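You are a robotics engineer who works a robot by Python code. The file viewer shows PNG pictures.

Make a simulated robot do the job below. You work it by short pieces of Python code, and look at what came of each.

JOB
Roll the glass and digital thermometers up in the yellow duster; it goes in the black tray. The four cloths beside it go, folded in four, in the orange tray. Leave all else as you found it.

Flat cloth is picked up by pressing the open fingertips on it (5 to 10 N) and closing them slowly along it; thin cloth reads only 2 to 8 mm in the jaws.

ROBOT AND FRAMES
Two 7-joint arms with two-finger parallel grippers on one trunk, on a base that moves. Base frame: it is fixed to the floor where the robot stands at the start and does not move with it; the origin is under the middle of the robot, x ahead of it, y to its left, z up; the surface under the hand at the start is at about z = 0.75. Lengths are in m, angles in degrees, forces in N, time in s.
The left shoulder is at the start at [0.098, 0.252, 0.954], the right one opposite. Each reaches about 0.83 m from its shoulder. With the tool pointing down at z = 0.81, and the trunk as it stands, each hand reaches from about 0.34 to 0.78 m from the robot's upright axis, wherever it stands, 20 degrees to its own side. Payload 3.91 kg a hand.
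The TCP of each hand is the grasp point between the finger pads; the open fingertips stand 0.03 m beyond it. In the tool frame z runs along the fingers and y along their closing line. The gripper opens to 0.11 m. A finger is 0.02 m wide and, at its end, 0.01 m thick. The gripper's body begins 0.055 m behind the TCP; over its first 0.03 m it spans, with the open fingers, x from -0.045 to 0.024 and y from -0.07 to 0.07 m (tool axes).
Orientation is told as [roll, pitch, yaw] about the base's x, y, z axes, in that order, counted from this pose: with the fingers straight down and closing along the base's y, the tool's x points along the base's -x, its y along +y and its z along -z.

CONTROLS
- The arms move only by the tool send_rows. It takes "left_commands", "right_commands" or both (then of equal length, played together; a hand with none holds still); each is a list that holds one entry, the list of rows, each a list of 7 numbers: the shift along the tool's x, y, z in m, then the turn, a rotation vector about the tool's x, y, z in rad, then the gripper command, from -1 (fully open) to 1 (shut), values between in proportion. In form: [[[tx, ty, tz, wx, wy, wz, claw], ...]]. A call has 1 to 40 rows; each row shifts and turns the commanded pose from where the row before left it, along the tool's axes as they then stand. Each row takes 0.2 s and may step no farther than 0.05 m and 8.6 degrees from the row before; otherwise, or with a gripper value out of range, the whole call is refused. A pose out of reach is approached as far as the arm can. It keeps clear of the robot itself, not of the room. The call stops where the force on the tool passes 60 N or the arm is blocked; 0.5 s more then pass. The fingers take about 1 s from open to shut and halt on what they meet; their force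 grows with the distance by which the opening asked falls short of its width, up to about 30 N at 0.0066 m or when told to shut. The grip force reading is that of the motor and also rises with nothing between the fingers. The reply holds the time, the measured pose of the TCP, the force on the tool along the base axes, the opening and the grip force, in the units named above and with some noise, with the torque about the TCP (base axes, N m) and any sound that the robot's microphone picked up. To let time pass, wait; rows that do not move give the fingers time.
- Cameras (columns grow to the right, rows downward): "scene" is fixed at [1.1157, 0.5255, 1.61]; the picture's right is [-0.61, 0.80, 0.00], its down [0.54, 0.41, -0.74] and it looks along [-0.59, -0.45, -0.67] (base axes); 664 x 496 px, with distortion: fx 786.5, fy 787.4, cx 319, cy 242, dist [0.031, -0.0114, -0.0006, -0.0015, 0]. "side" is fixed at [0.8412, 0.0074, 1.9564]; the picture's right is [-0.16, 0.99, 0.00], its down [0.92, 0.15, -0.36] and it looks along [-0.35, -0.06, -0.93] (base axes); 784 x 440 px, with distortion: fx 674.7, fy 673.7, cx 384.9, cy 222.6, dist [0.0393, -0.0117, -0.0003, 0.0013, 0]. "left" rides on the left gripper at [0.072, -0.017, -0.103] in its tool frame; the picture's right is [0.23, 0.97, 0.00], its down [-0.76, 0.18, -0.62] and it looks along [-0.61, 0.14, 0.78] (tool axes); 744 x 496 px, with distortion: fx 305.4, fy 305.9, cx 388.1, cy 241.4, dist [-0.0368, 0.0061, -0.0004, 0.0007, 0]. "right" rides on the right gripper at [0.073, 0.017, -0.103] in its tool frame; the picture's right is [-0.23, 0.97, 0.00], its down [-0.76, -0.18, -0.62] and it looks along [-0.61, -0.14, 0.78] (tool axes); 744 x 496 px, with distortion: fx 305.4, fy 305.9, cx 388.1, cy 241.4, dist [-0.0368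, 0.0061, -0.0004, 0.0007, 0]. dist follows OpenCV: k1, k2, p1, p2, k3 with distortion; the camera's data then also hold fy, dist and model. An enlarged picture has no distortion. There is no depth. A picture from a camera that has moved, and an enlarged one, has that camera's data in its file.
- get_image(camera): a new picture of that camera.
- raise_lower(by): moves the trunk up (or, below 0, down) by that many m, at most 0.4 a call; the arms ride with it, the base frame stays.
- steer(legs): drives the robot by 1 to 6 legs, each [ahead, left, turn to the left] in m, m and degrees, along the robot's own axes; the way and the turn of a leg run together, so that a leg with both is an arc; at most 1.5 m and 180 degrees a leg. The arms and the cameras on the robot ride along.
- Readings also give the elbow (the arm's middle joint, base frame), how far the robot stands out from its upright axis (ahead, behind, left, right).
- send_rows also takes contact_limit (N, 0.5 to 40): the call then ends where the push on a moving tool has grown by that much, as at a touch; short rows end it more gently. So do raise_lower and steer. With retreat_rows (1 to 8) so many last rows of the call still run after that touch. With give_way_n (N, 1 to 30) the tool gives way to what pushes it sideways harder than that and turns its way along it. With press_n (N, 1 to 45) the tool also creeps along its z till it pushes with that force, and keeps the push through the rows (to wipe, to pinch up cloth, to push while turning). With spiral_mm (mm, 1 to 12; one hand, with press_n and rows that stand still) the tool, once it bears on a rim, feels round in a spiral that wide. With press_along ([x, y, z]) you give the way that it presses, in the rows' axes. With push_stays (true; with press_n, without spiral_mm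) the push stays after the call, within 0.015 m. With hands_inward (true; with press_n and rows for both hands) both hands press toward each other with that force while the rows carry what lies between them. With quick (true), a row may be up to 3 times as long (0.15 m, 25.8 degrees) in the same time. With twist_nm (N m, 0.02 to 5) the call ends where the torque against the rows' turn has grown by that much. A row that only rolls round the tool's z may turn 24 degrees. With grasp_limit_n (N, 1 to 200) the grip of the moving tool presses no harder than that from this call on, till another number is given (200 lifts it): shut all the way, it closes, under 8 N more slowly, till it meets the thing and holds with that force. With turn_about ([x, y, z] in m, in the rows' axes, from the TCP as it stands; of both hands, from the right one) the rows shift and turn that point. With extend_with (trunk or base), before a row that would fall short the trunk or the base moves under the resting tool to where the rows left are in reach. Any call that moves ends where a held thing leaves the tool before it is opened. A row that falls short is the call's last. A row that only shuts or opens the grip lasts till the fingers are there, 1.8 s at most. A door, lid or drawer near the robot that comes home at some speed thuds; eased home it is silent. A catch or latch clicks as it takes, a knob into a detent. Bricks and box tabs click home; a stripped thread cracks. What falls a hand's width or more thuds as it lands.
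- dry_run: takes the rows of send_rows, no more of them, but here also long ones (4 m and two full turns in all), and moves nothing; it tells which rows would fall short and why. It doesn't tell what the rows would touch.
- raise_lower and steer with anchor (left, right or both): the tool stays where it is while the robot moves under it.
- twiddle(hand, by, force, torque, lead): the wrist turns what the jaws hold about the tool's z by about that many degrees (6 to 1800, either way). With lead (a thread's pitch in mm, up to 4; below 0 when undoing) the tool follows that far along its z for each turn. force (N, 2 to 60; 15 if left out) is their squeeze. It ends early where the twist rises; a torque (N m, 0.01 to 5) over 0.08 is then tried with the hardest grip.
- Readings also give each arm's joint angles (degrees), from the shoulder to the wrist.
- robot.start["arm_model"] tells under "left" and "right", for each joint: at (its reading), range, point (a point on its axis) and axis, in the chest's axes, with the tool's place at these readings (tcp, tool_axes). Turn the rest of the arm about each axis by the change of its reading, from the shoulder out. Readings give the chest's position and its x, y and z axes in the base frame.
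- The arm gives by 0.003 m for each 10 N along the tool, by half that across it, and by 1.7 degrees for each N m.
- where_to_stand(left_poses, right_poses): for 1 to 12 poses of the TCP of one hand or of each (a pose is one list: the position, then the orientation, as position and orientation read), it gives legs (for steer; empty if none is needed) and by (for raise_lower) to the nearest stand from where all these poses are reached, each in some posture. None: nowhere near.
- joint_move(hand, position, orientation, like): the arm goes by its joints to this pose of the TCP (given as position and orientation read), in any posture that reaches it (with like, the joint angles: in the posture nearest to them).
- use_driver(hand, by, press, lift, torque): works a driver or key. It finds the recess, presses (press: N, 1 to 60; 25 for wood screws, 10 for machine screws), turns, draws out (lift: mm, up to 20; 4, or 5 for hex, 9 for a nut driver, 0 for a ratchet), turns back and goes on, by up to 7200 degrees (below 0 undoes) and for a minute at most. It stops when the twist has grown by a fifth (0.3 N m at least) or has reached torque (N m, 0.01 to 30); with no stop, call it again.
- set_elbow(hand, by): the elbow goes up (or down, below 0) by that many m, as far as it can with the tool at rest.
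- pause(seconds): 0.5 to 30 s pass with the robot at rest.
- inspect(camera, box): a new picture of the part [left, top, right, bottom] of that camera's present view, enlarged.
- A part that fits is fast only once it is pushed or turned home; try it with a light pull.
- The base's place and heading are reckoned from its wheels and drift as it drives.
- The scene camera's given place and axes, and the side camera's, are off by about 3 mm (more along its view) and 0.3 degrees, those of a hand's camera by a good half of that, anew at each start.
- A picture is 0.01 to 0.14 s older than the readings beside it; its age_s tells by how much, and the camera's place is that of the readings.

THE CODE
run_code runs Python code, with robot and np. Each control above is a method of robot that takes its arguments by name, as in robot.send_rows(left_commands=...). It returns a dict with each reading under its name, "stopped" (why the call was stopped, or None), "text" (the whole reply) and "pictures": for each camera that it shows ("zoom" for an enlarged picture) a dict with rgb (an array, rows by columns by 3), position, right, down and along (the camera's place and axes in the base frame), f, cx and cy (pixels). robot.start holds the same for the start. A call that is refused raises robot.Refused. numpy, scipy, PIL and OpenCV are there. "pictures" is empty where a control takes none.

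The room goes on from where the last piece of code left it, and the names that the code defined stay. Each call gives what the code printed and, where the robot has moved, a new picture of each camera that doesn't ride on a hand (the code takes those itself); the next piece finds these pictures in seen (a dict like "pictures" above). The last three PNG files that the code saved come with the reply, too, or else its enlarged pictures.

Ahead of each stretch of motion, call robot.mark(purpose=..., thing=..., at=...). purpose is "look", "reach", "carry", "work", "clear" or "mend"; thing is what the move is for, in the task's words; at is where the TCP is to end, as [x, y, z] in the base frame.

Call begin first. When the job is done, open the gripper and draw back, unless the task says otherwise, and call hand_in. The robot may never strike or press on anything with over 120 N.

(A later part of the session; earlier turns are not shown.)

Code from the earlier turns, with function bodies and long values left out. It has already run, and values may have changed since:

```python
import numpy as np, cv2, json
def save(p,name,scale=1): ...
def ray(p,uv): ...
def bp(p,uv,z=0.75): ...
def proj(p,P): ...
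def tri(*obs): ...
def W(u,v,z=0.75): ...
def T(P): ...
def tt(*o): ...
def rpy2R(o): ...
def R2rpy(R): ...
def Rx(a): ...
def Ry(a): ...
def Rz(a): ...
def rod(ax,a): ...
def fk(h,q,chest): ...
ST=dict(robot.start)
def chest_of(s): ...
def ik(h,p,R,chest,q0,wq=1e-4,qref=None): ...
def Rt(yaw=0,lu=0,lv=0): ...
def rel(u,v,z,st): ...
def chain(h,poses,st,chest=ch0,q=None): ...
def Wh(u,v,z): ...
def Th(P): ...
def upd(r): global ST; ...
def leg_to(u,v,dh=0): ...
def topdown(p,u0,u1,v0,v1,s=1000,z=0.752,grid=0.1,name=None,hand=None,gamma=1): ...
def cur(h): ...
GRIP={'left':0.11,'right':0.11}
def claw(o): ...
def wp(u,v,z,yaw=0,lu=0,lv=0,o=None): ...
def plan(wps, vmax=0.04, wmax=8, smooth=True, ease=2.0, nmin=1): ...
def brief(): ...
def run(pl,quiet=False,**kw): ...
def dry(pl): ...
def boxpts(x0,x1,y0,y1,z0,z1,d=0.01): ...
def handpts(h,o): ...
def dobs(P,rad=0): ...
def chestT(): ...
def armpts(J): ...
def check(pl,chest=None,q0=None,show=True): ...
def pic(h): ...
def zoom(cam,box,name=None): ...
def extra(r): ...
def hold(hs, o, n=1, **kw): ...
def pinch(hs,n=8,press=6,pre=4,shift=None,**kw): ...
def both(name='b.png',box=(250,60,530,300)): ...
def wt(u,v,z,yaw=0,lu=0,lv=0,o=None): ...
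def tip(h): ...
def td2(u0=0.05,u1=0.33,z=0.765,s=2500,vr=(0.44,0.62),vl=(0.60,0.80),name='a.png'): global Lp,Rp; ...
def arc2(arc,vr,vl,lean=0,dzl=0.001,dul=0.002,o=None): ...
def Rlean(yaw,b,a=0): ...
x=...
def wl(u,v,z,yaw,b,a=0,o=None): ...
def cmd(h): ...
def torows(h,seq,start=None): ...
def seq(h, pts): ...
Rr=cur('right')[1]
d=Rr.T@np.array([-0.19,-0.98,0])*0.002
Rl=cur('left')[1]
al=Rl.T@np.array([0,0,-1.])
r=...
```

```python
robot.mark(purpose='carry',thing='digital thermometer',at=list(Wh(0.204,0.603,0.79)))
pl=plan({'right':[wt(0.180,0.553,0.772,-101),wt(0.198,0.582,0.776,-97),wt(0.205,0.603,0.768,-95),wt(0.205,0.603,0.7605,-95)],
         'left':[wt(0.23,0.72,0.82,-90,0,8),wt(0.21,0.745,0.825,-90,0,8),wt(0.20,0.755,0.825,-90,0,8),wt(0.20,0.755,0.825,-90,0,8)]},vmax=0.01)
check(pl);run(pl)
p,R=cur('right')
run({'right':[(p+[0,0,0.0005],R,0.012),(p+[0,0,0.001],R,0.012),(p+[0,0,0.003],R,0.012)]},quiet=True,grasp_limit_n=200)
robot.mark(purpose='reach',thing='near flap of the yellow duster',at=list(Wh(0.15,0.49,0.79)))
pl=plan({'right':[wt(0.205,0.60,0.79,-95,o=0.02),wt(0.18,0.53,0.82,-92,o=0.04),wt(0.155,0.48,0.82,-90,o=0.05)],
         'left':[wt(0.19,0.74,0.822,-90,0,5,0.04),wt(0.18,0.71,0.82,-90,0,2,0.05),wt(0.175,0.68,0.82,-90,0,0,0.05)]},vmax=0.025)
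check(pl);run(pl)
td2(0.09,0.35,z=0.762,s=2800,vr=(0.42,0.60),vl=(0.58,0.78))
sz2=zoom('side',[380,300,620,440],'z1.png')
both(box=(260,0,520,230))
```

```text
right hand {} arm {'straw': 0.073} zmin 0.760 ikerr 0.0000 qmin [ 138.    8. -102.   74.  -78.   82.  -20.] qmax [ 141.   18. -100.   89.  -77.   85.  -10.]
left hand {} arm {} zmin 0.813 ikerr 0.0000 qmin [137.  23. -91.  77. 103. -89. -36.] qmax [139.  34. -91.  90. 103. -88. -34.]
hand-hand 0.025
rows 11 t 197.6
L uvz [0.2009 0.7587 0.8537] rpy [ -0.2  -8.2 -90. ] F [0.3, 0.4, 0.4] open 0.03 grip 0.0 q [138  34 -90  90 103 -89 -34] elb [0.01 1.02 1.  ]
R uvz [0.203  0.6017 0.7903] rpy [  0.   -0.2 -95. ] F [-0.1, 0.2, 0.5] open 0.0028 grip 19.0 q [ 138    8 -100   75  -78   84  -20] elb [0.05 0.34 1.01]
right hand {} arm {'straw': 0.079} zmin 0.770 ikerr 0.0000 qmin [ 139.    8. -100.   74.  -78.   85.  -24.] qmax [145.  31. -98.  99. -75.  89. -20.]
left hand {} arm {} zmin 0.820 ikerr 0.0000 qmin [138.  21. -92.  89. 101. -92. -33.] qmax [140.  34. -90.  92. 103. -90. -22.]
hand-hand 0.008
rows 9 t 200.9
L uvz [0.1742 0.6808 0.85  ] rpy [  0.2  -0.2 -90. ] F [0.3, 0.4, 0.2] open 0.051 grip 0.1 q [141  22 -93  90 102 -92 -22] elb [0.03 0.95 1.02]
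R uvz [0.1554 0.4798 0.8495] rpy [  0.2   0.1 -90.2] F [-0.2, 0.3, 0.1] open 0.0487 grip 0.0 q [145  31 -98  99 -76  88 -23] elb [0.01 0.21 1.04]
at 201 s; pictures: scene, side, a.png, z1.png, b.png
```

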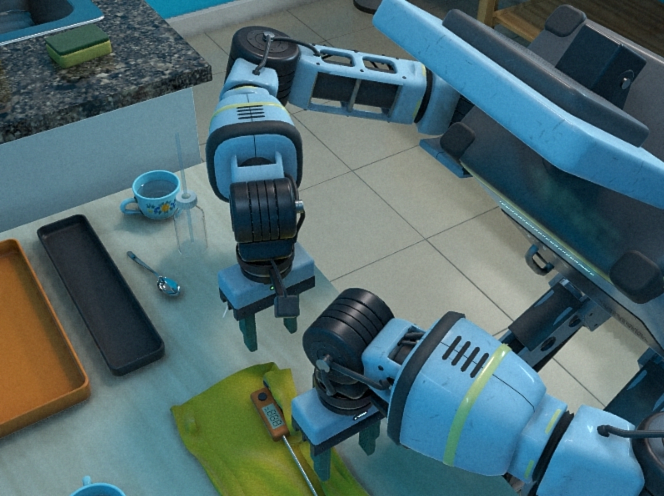

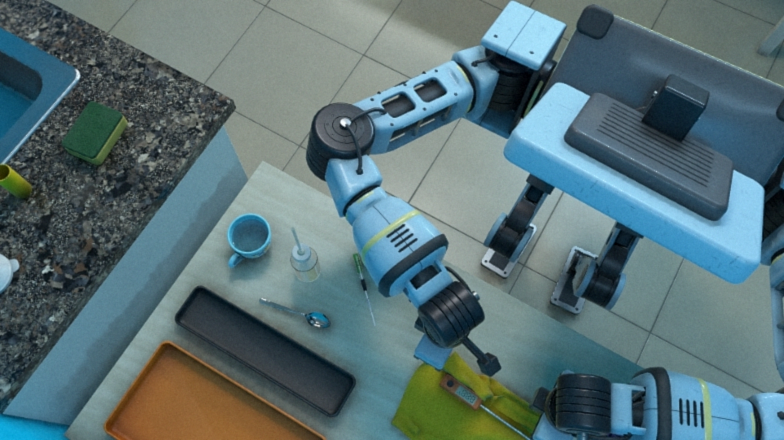

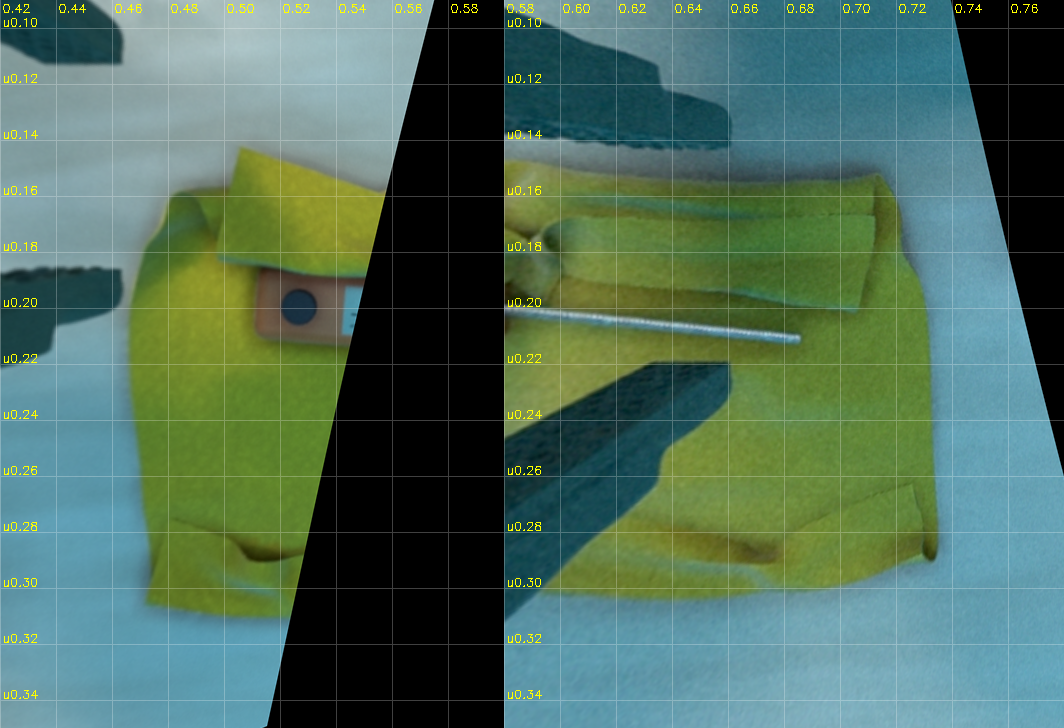

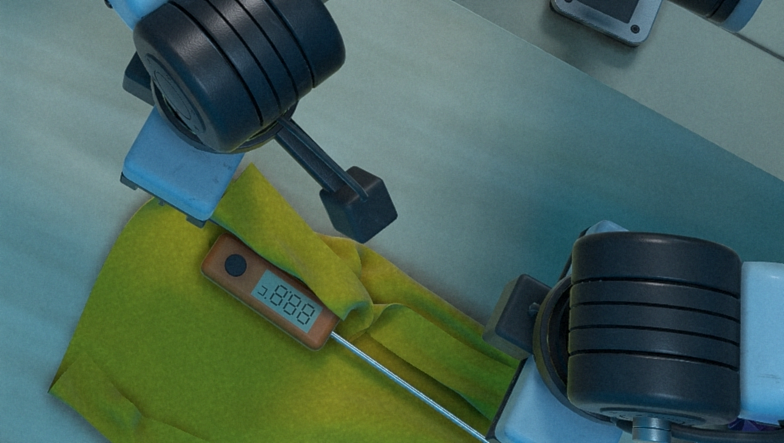

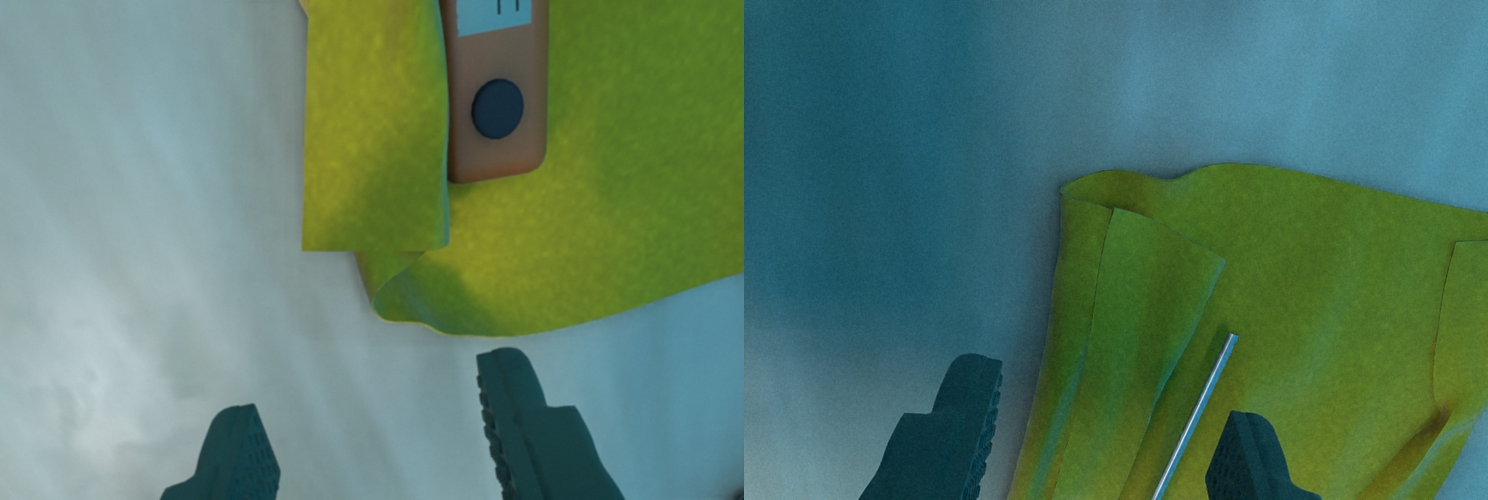

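```python
zr=zoom('right',[330,60,470,180],'z2.png')
sz3=zoom('side',[425,335,505,400],'z1.png')
sc=zoom('scene',[240,345,330,420],'z3.png')
```

```text
at 201 s; pictures: z2.png, z1.png, z3.png
```

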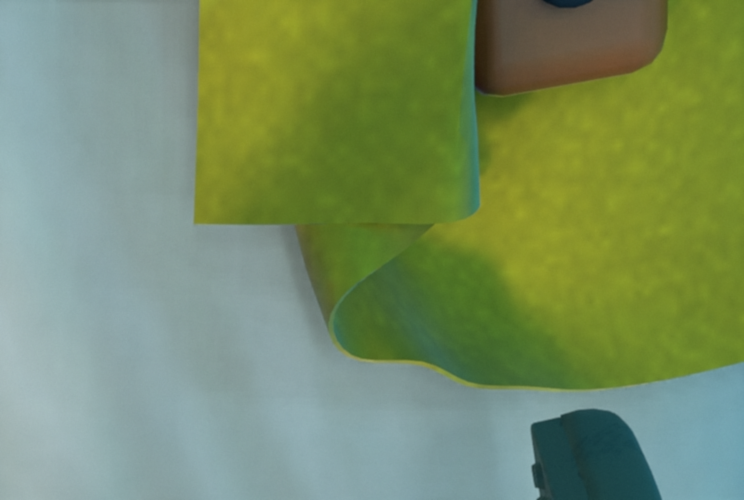

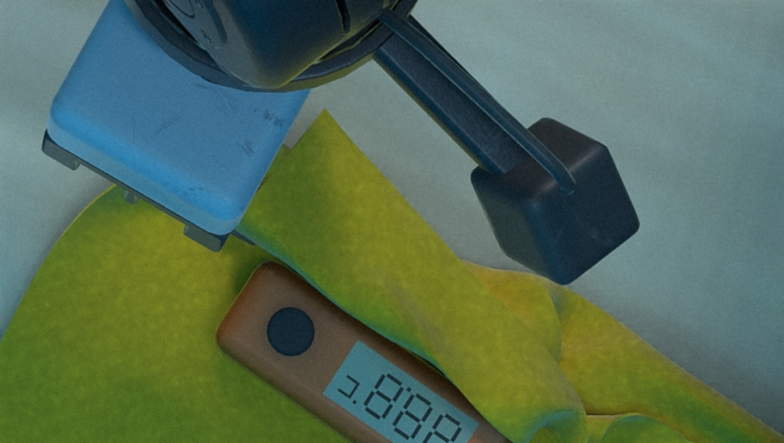

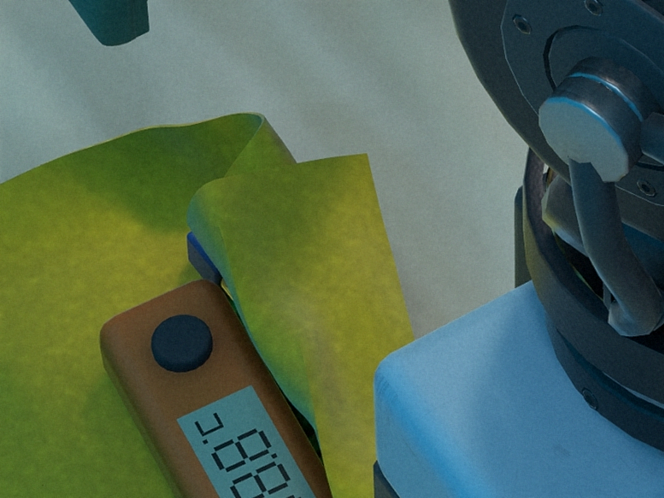

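```python
print('corner',tt((sz3,(325,109)),(sc,(367,154))),'button',tt((sz3,(290,331)),(sc,(182,343))))
print('edge pt',T(bp(sz3,[(325,109),(400,195),(460,260)],0.778)))
for z in (0.765,0.77,0.775,0.78): print(z,Th(bp(zr,[(195,223),(199,0),(480,205),(297,226)],z)))
print('cap',T(bp(sc,[(200,255)],0.764)))
```

```text
corner (array([0.1455, 0.5058, 0.7791]), [0.0002, 0.0002]) button (array([0.1982, 0.5242, 0.7754]), [0.0004, 0.0004])
edge pt [[0.1455 0.5057 0.778 ]
 [0.1552 0.5324 0.778 ]
 [0.1621 0.553  0.778 ]]
0.765 [[0.1428 0.5061 0.765 ]
 [0.1515 0.5325 0.765 ]
 [0.1831 0.499  0.765 ]
 [0.157  0.5023 0.765 ]]
0.77 [[0.1436 0.5073 0.77  ]
 [0.152  0.5331 0.77  ]
 [0.1828 0.5004 0.77  ]
 [0.1574 0.5036 0.77  ]]
0.775 [[0.1444 0.5086 0.775 ]
 [0.1526 0.5336 0.775 ]
 [0.1825 0.5019 0.775 ]
 [0.1578 0.505  0.775 ]]
0.78 [[0.1452 0.5098 0.78  ]
 [0.1531 0.5341 0.78  ]
 [0.1822 0.5033 0.78  ]
 [0.1582 0.5063 0.78  ]]
cap [[0.1808 0.4996 0.764 ]]
at 201 s; pictures: none, as the robot has not moved
```

```python
robot.mark(purpose='reach',thing='near corner of the yellow duster',at=list(Wh(0.14,0.518,0.787)))
cc=np.array([0.643,0,0.766])
def low(u,z,o,v=0.518,lu=-50):
    c=np.array([np.cos(np.radians(lu)),0,-np.sin(np.radians(lu))]);p=np.array([u,v,z])+c*o/2
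    return wt(*p,-90,lu,0,o)
pl=plan({'right':[wt(0.125,0.505,0.80,-90,-30,0,0.03),low(0.128,0.7685,0.026),low(0.140,0.7675,0.026)]},vmax=0.015,wmax=7)
check(pl);dry(pl);run(pl)
zr=zoom('right',[270,60,510,250],'z2.png')
sc=zoom('scene',[240,325,350,420],'z3.png')
```

```text
right hand {} arm {'straw': 0.067} zmin 0.760 ikerr 0.0000 qmin [ 142.   27. -111.  101. -139.   81.  -22.] qmax [147.  34. -98. 135. -77.  89.  24.]
dry 10 every row is in reach
rows 10 t 203.3
L uvz [0.1741 0.6806 0.8497] rpy [  0.2  -0.2 -90. ] F [0.1, 0.2, 0.0] open 0.051 grip 0.0 q [141  22 -93  90 102 -92 -22] elb [0.03 0.95 1.02]
R uvz [0.1249 0.5179 0.797 ] rpy [ 49.8  -0.1 -89.9] F [-0.2, -0.1, 0.3] open 0.0258 grip 0.1 q [ 144   26 -113  133 -138   86   25] elb [0.02 0.23 1.03]
at 203 s; pictures: scene, side, z2.png, z3.png
```

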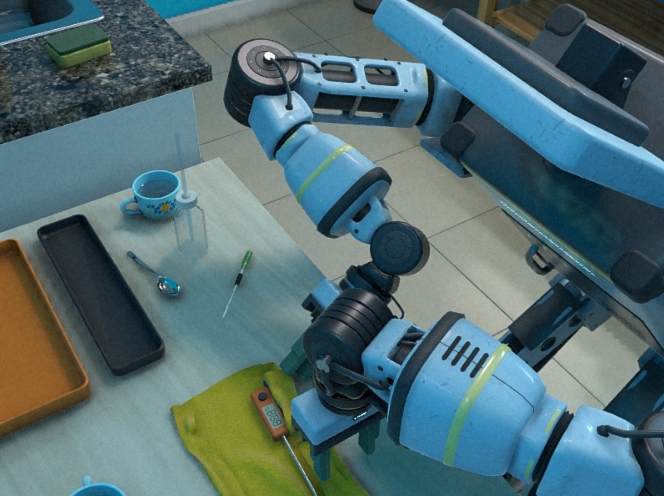

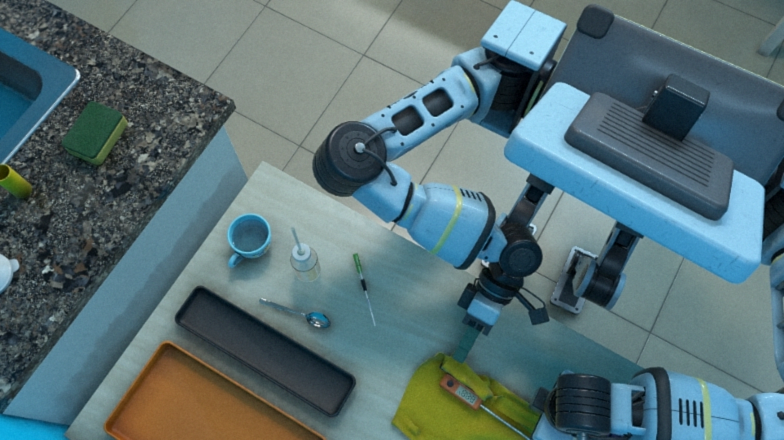

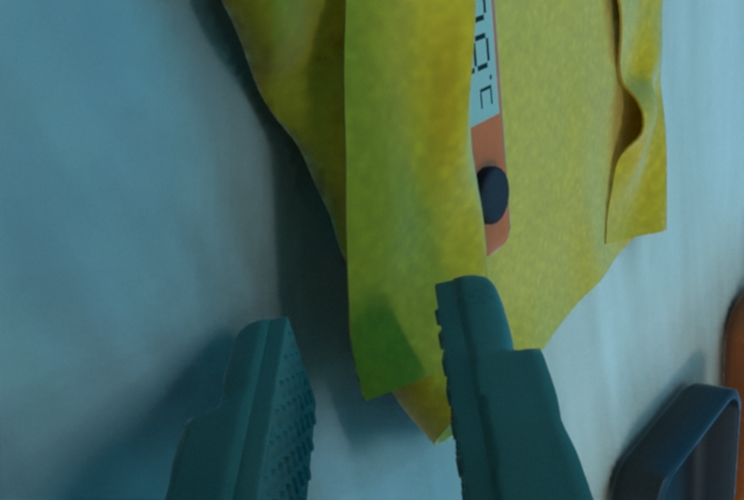

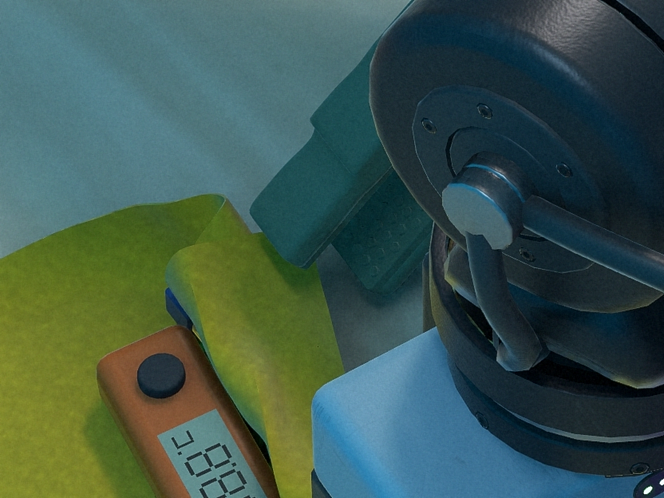

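```python
run(plan({'right':[low(0.161,0.7675,0.026)]},vmax=0.006,ease=1),quiet=True)
run({'right':[low(0.161,0.7675,o) for o in (0.02,0.013,0.006,0.0,0.0,0.0,0.0)]})
zr=zoom('right',[270,60,510,250],'z2.png')
if ST['right_opening']>0.0005:
    robot.mark(purpose='work',thing='near flap of the yellow duster',at=list(Wh(0.13,0.478,0.85)))
    run(plan({'right':[wt(0.155,0.508,0.79,-90,-42),wt(0.145,0.483,0.815,-90,-25)]},vmax=0.01,wmax=6))
    td2(0.09,0.35,z=0.762,s=2800,vr=(0.42,0.60),vl=(0.58,0.78))
    sz2=zoom('side',[380,300,620,440],'z1.png')
```

```text
rows 7 t 206.1
L uvz [0.1743 0.6807 0.8495] rpy [  0.1  -0.3 -90. ] F [0.1, 0.3, 0.0] open 0.051 grip 0.0 q [141  22 -93  90 102 -92 -22] elb [0.03 0.96 1.02]
R uvz [0.138  0.5175 0.7868] rpy [ 50.    0.3 -89.9] F [-0.2, 0.2, 0.5] open 0.0067 grip 9.3 q [ 144   26 -115  131 -140   84   24] elb [0.02 0.23 1.03]
rows 9 t 208.3
L uvz [0.1741 0.6808 0.8498] rpy [  0.2  -0.3 -90. ] F [0.1, 0.5, 0.0] open 0.051 grip 0.0 q [141  22 -93  90 102 -92 -22] elb [0.03 0.96 1.02]
R uvz [0.1317 0.484  0.8421] rpy [ 25.   -0.2 -89.8] F [-0.6, 0.0, 0.2] open 0.0067 grip 9.1 q [ 152   35 -105  122 -100   77   -2] elb [-0.02  0.19  1.06]
at 208 s; pictures: scene, side, z2.png, a.png, z1.png
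```

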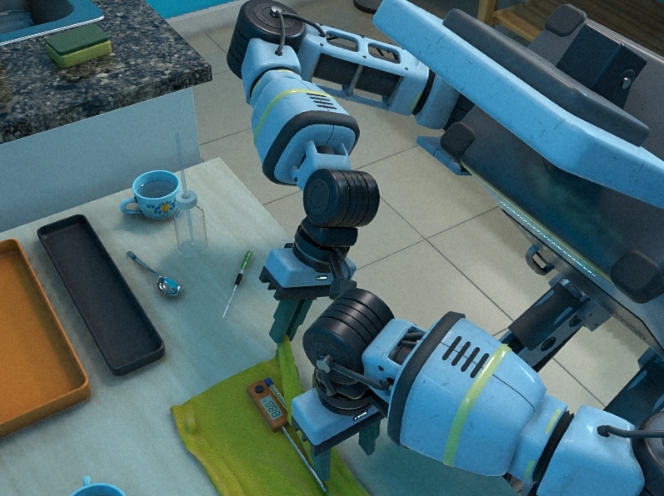

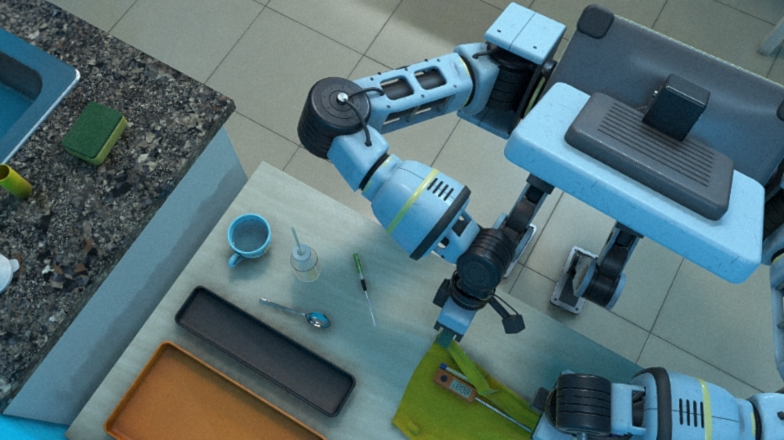

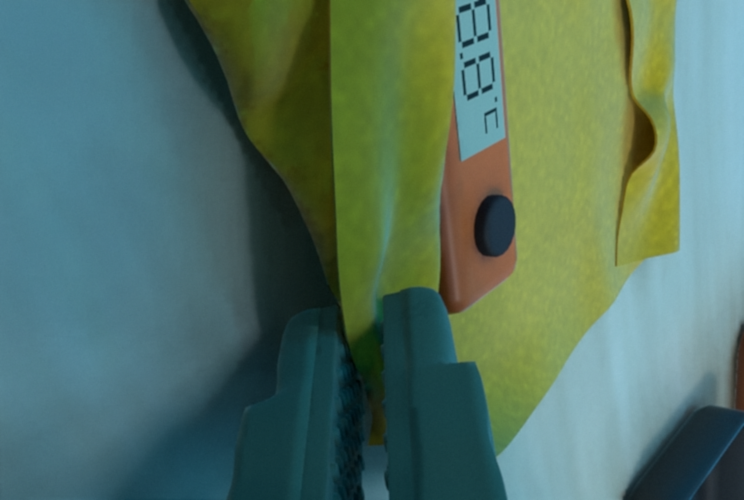

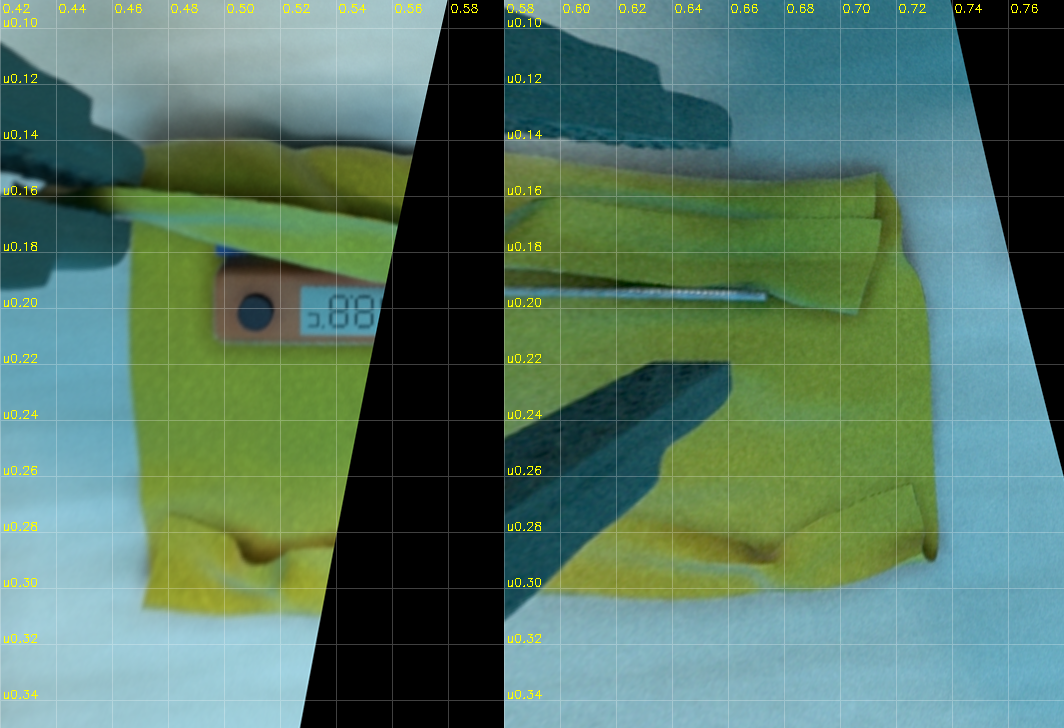

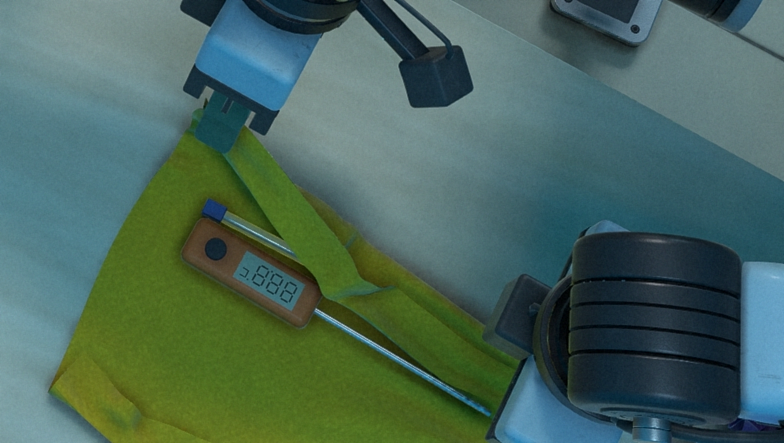

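```python
sz3=zoom('side',[455,375,515,415],'z1.png')
Lp=pic('left');uv=proj(Lp,Wh(0.19,0.58,0.766))[0];print(uv)
zl=zoom('left',[uv[0]-60,uv[1]-45,uv[0]+60,uv[1]+35],'z2.png')
sc=zoom('scene',[250,380,320,450],'z3.png')
```

```text
[379.454  265.7327]
at 208 s; pictures: z1.png, z2.png, z3.png
```

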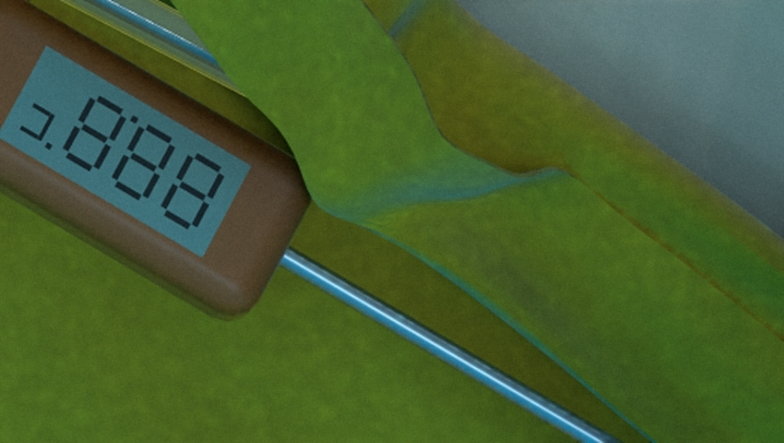

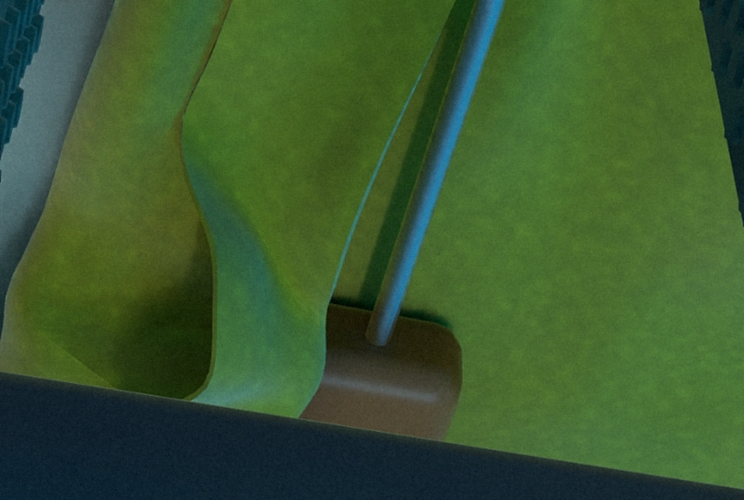

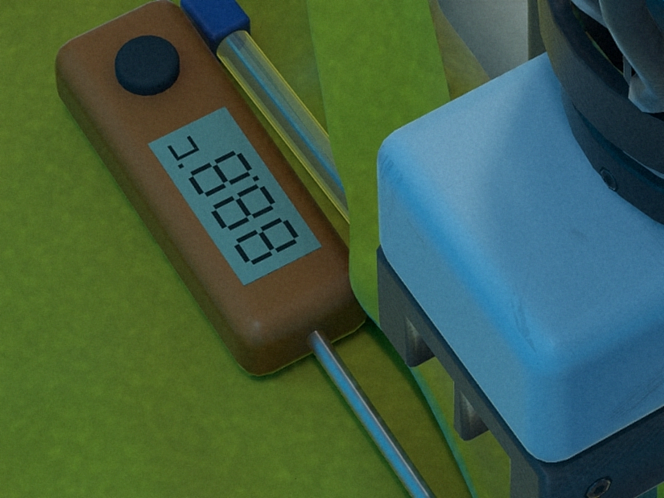

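```python
run(plan({'right':[wt(0.135,0.497,0.838,-90,-20)]},vmax=0.007,wmax=6,ease=1))
sz3=zoom('side',[425,350,535,430],'z1.png')
zl=zoom('left',[uv[0]-80,uv[1]-65,uv[0]+80,uv[1]+35],'z2.png')
```

```text
rows 6 t 209.8
L uvz [0.1742 0.6808 0.8496] rpy [  0.2  -0.2 -90. ] F [0.1, 0.3, 0.0] open 0.051 grip 0.1 q [141  22 -93  90 102 -92 -22] elb [0.03 0.95 1.02]
R uvz [0.1247 0.4971 0.8663] rpy [ 20.    0.  -90.2] F [-0.3, 0.1, 0.2] open 0.0067 grip 9.0 q [ 153   33 -102  118  -90   80   -5] elb [-0.01  0.2   1.08]
at 210 s; pictures: scene, side, z1.png, z2.png
```

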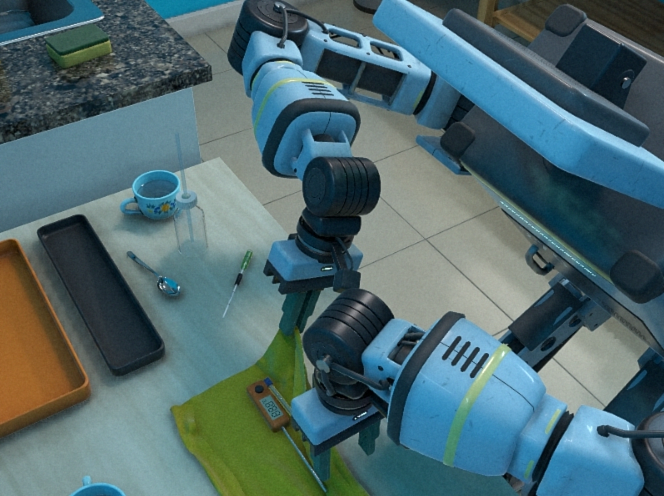

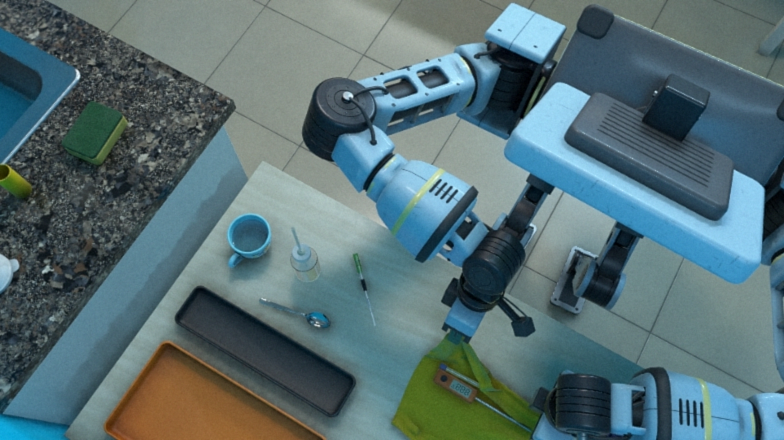

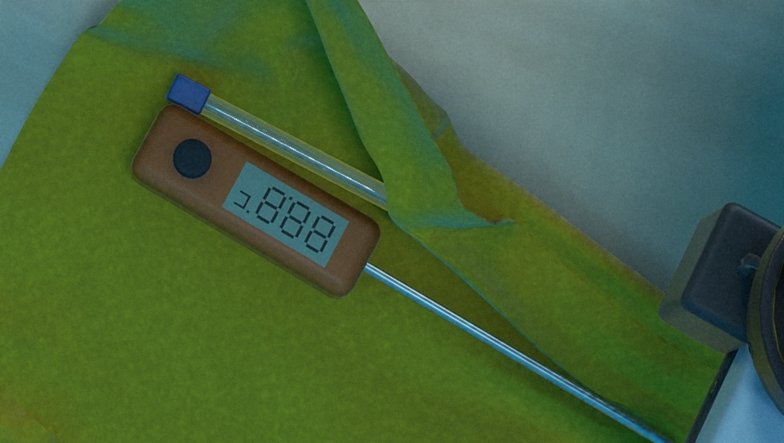

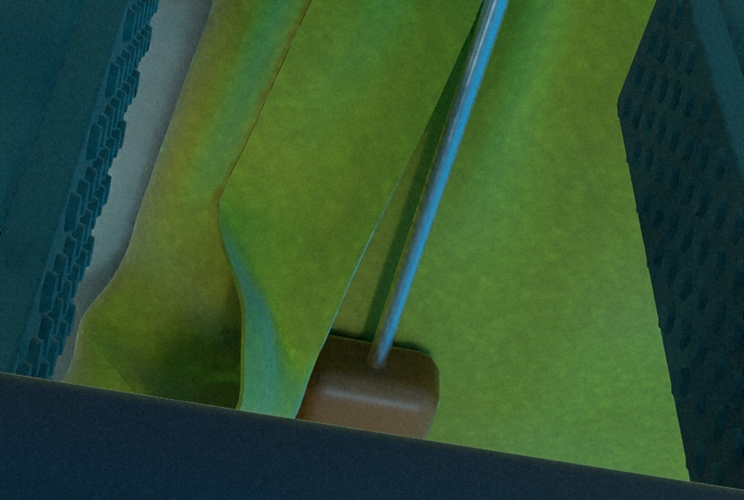

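```python
run(plan({'right':[wt(0.10,0.485,0.82,-90,-20),wt(0.068,0.478,0.79,-90,-20)]},vmax=0.01,wmax=6,ease=1))
sz3=zoom('side',[415,300,575,430],'z1.png')
Lp=pic('left');save(Lp,'l.png')
topdown(Lp,0.05,0.3,0.55,0.76,s=3500,grid=0.02,z=0.762,name='a.png',gamma=0.8)
```

```text
rows 10 t 212.2
L uvz [0.1742 0.6807 0.8497] rpy [  0.2  -0.3 -90. ] F [0.1, 0.4, -0.1] open 0.051 grip 0.0 q [141  22 -93  90 102 -92 -22] elb [0.03 0.96 1.02]
R uvz [0.0584 0.4776 0.8179] rpy [ 20.1   0.  -90.2] F [0.1, 0.3, 0.1] open 0.0067 grip 9.2 q [ 151   38 -105  134  -98   79    7] elb [-0.02  0.18  1.06]
at 212 s; pictures: scene, side, z1.png, l.png, a.png
```

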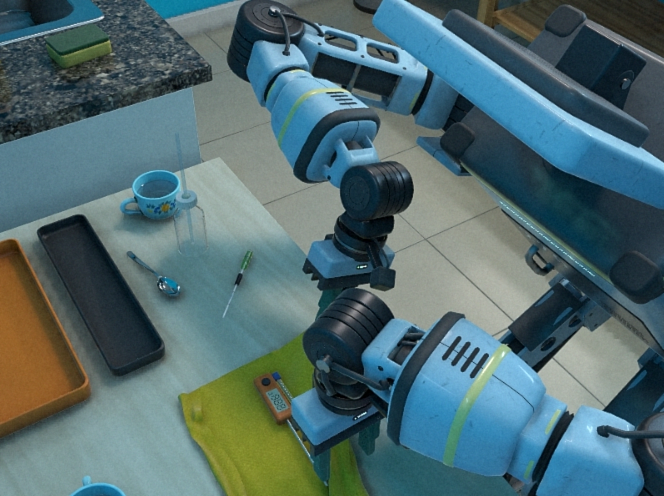

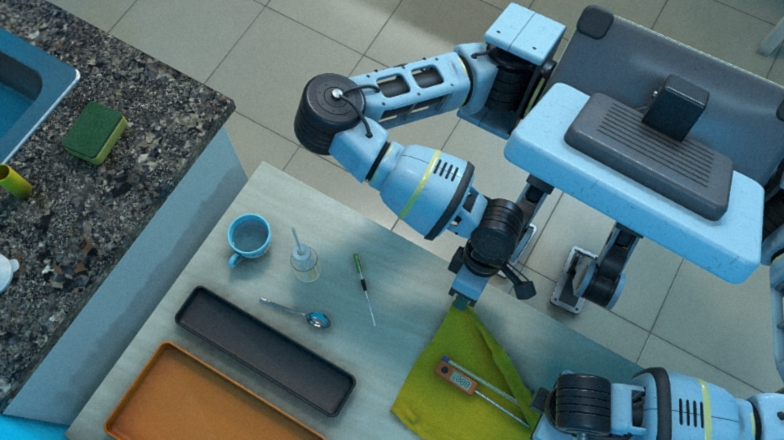

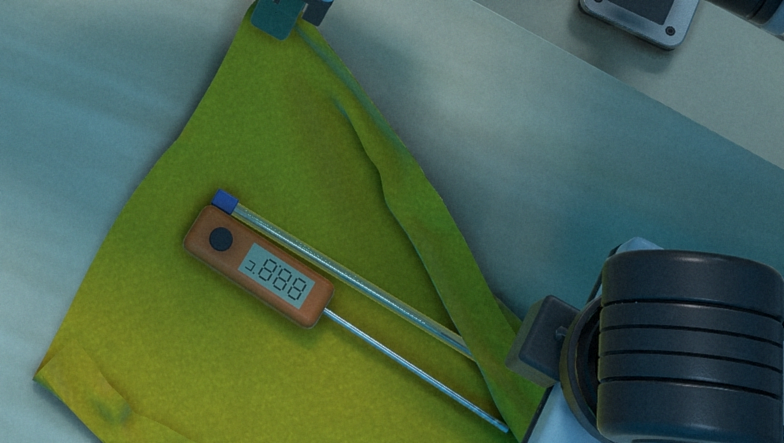

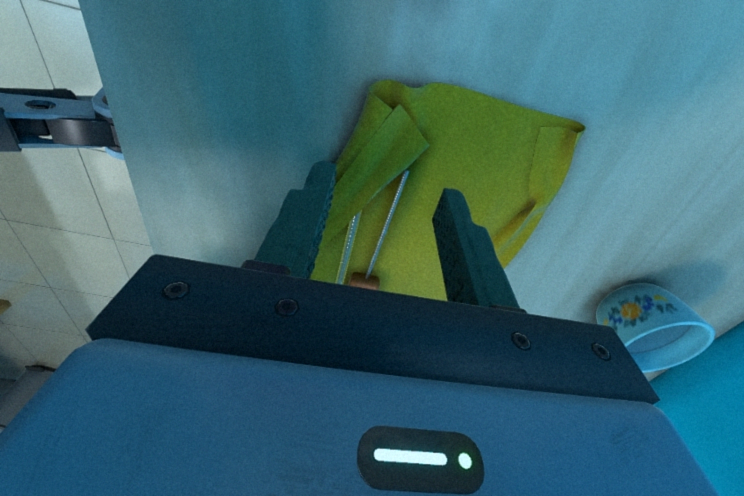

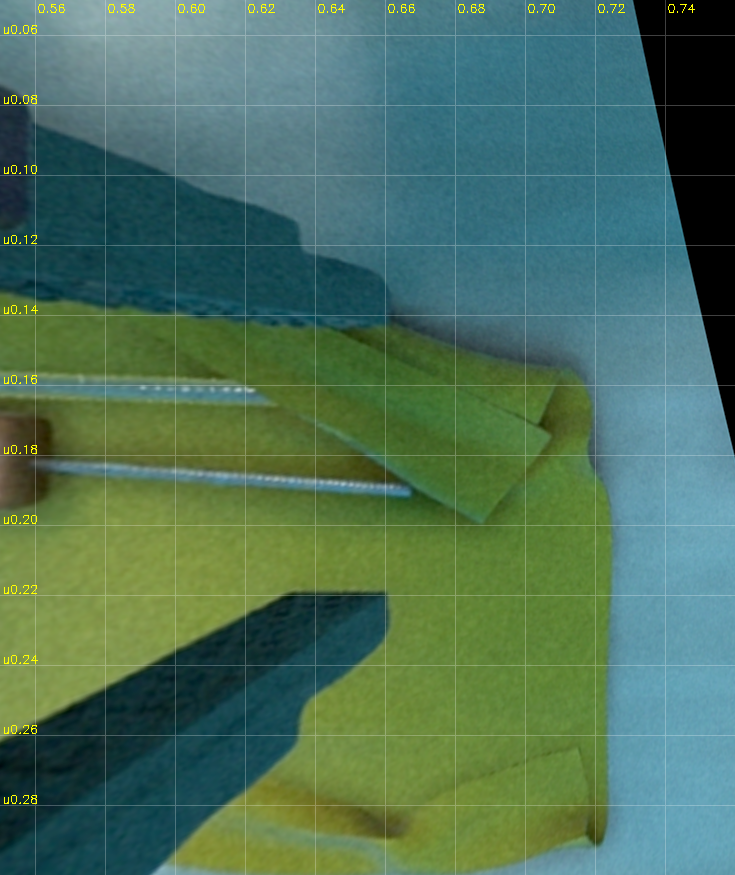

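```python
brief()
print(GRIP)
```

```text
L uvz [0.1742 0.6807 0.8497] rpy [  0.2  -0.3 -90. ] F [0.1, 0.4, -0.1] open 0.051 grip 0.0 q [141  22 -93  90 102 -92 -22] elb [0.03 0.96 1.02]
R uvz [0.0584 0.4776 0.8179] rpy [ 20.1   0.  -90.2] F [0.1, 0.3, 0.1] open 0.0067 grip 9.2 q [ 151   38 -105  134  -98   79    7] elb [-0.02  0.18  1.06]
{'left': 0.05, 'right': 0.0}
at 212 s; pictures: none, as the robot has not moved
```

```python
Lp=pic('left'); Rp=pic('right')
save(Lp,'l.png',1.5); save(Rp,'r.png',1.5)
Sp=pic('side')
topdown(Sp,0.0,0.4,0.4,0.8,s=2500,z=0.76,grid=0.05,name='s.png')
```

```text
at 212 s; pictures: l.png, r.png, s.png
```

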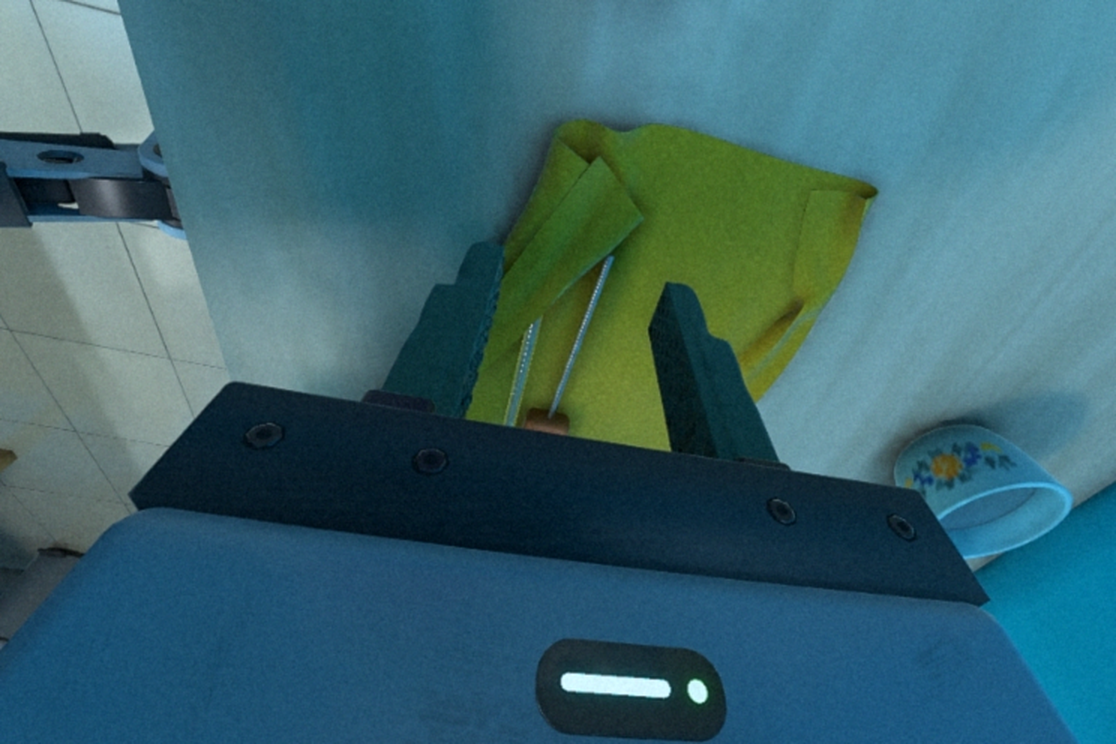

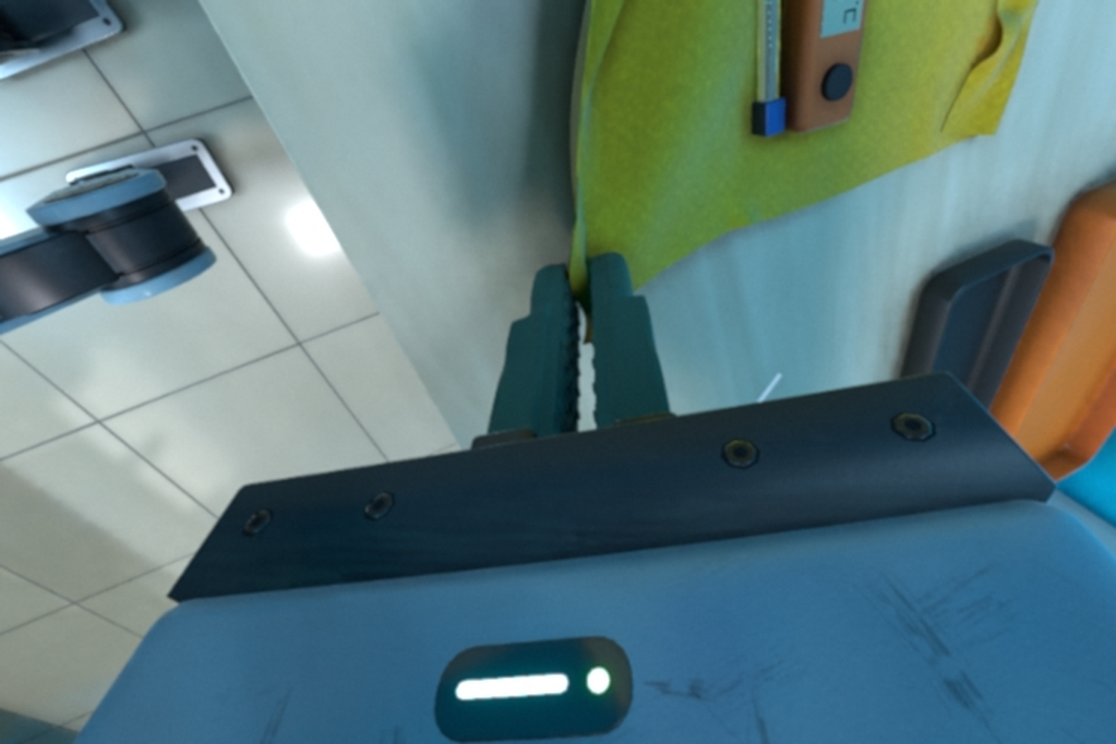

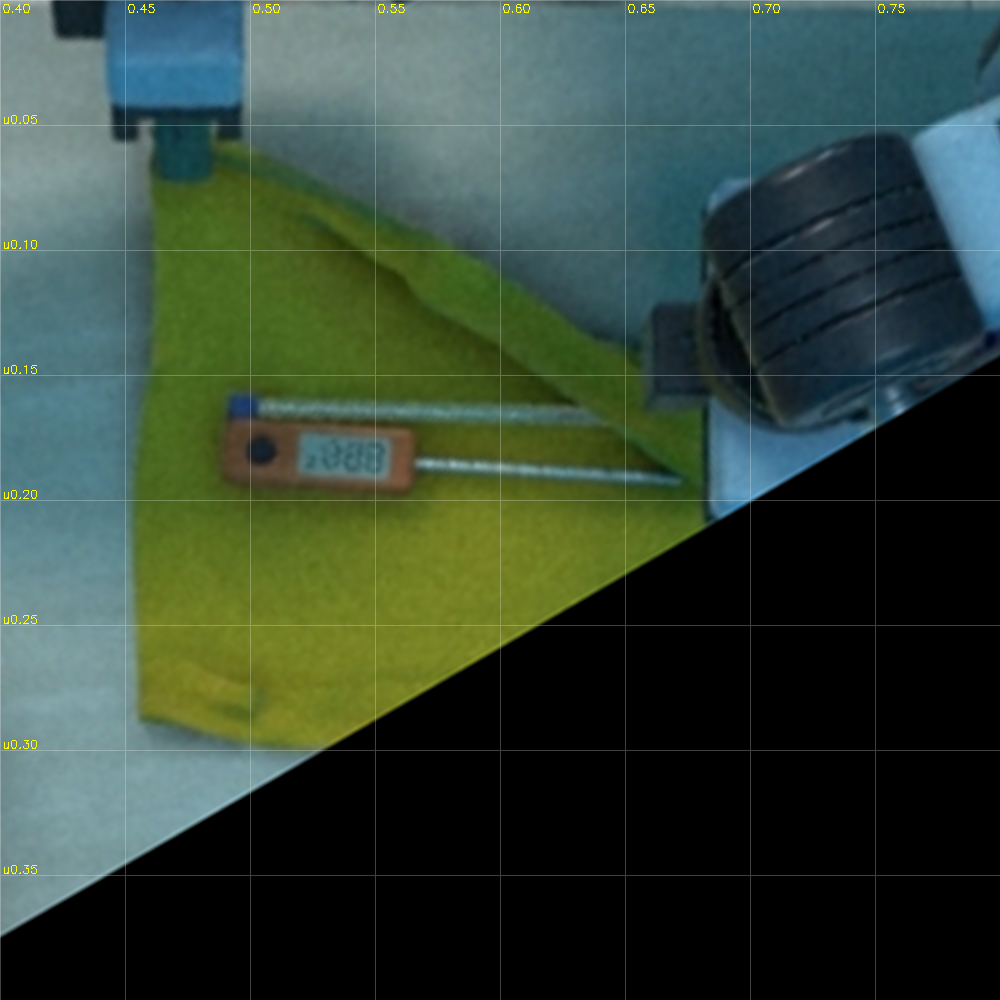

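```python
z1=zoom('left',[290,50,470,230],'z1.png')
Cp=pic('scene')
print(proj(Cp,W(0.18,0.6,0.76)))
x,y=proj(Cp,W(0.18,0.6,0.76))
z2=zoom('scene',[int(x-110),int(y-90),int(x+110),int(y+90)],'z2.png')
topdown(Lp,0.05,0.35,0.55,0.8,s=3000,z=0.765,grid=0.02,name='s.png')
```

```text
[[304.6942 440.0298]]
Traceback (most recent call last):
  File "code88", line 4, in <module>
    x,y=proj(Cp,W(0.18,0.6,0.76))
    ^^^
ValueError: not enough values to unpack (expected 2, got 1)
at 212 s; pictures: z1.png
```

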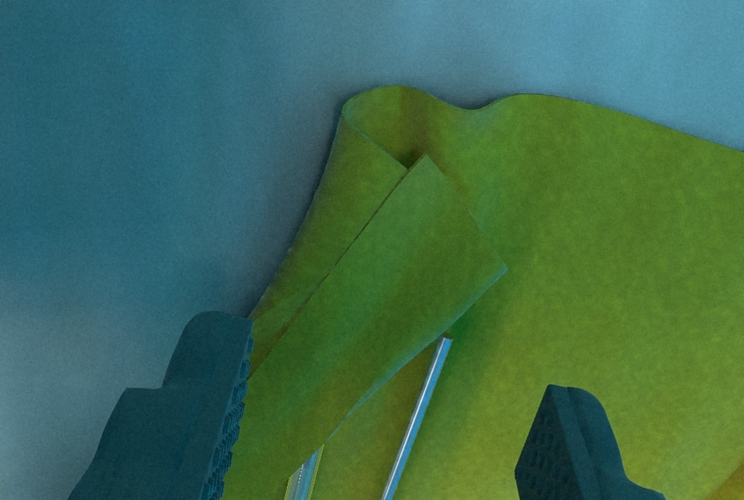

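```python
x,y=proj(Cp,W(0.18,0.62,0.76))[0]
z2=zoom('scene',[int(x-90),int(y-90),int(x+90),int(min(495,y+55))],'z2.png')
topdown(Lp,0.08,0.34,0.56,0.78,s=3500,z=0.765,grid=0.02,name='s.png')
```

```text
at 212 s; pictures: z2.png, s.png
```

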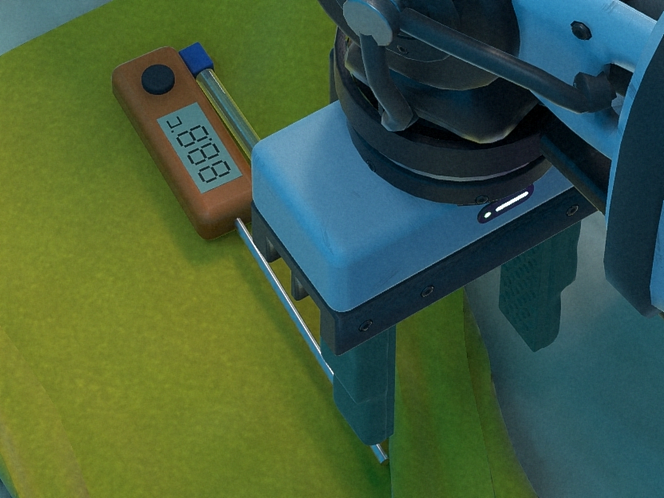

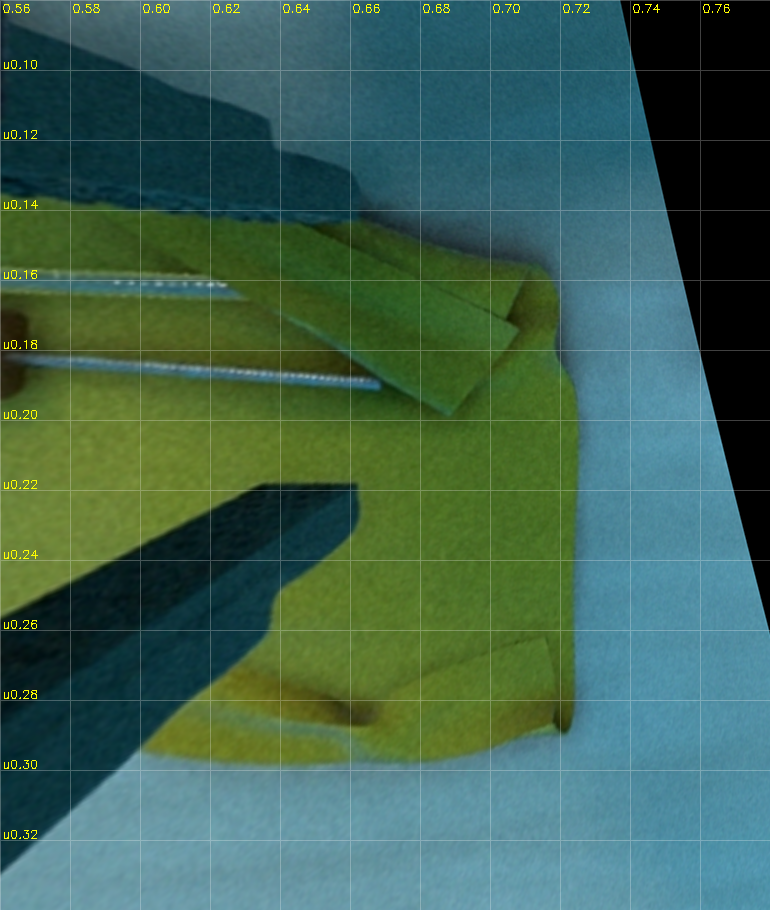

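```python
wR=[wt(0.095,0.474,0.812,-90,-10),wt(0.135,0.470,0.824,-90,5),wt(0.175,0.467,0.818,-90,18),wt(0.205,0.465,0.797,-90,28),wt(0.224,0.465,0.778,-90,35)]
pl=plan({'right':wR},vmax=0.02,wmax=7)
print({k:len(v) for k,v in pl.items()} if isinstance(pl,dict) else type(pl))
check(pl)
dry(pl)
```

```text
{'right': 13}
right hand {} arm {'straw': 0.069} zmin 0.772 ikerr 0.0018 qmin [ 135.   -4. -146.   22.  -96.   79.  -73.] qmax [ 152.   38. -100.  133.  -23.  114.    5.]
dry 13 every row is in reach
at 212 s; pictures: scene, side
```

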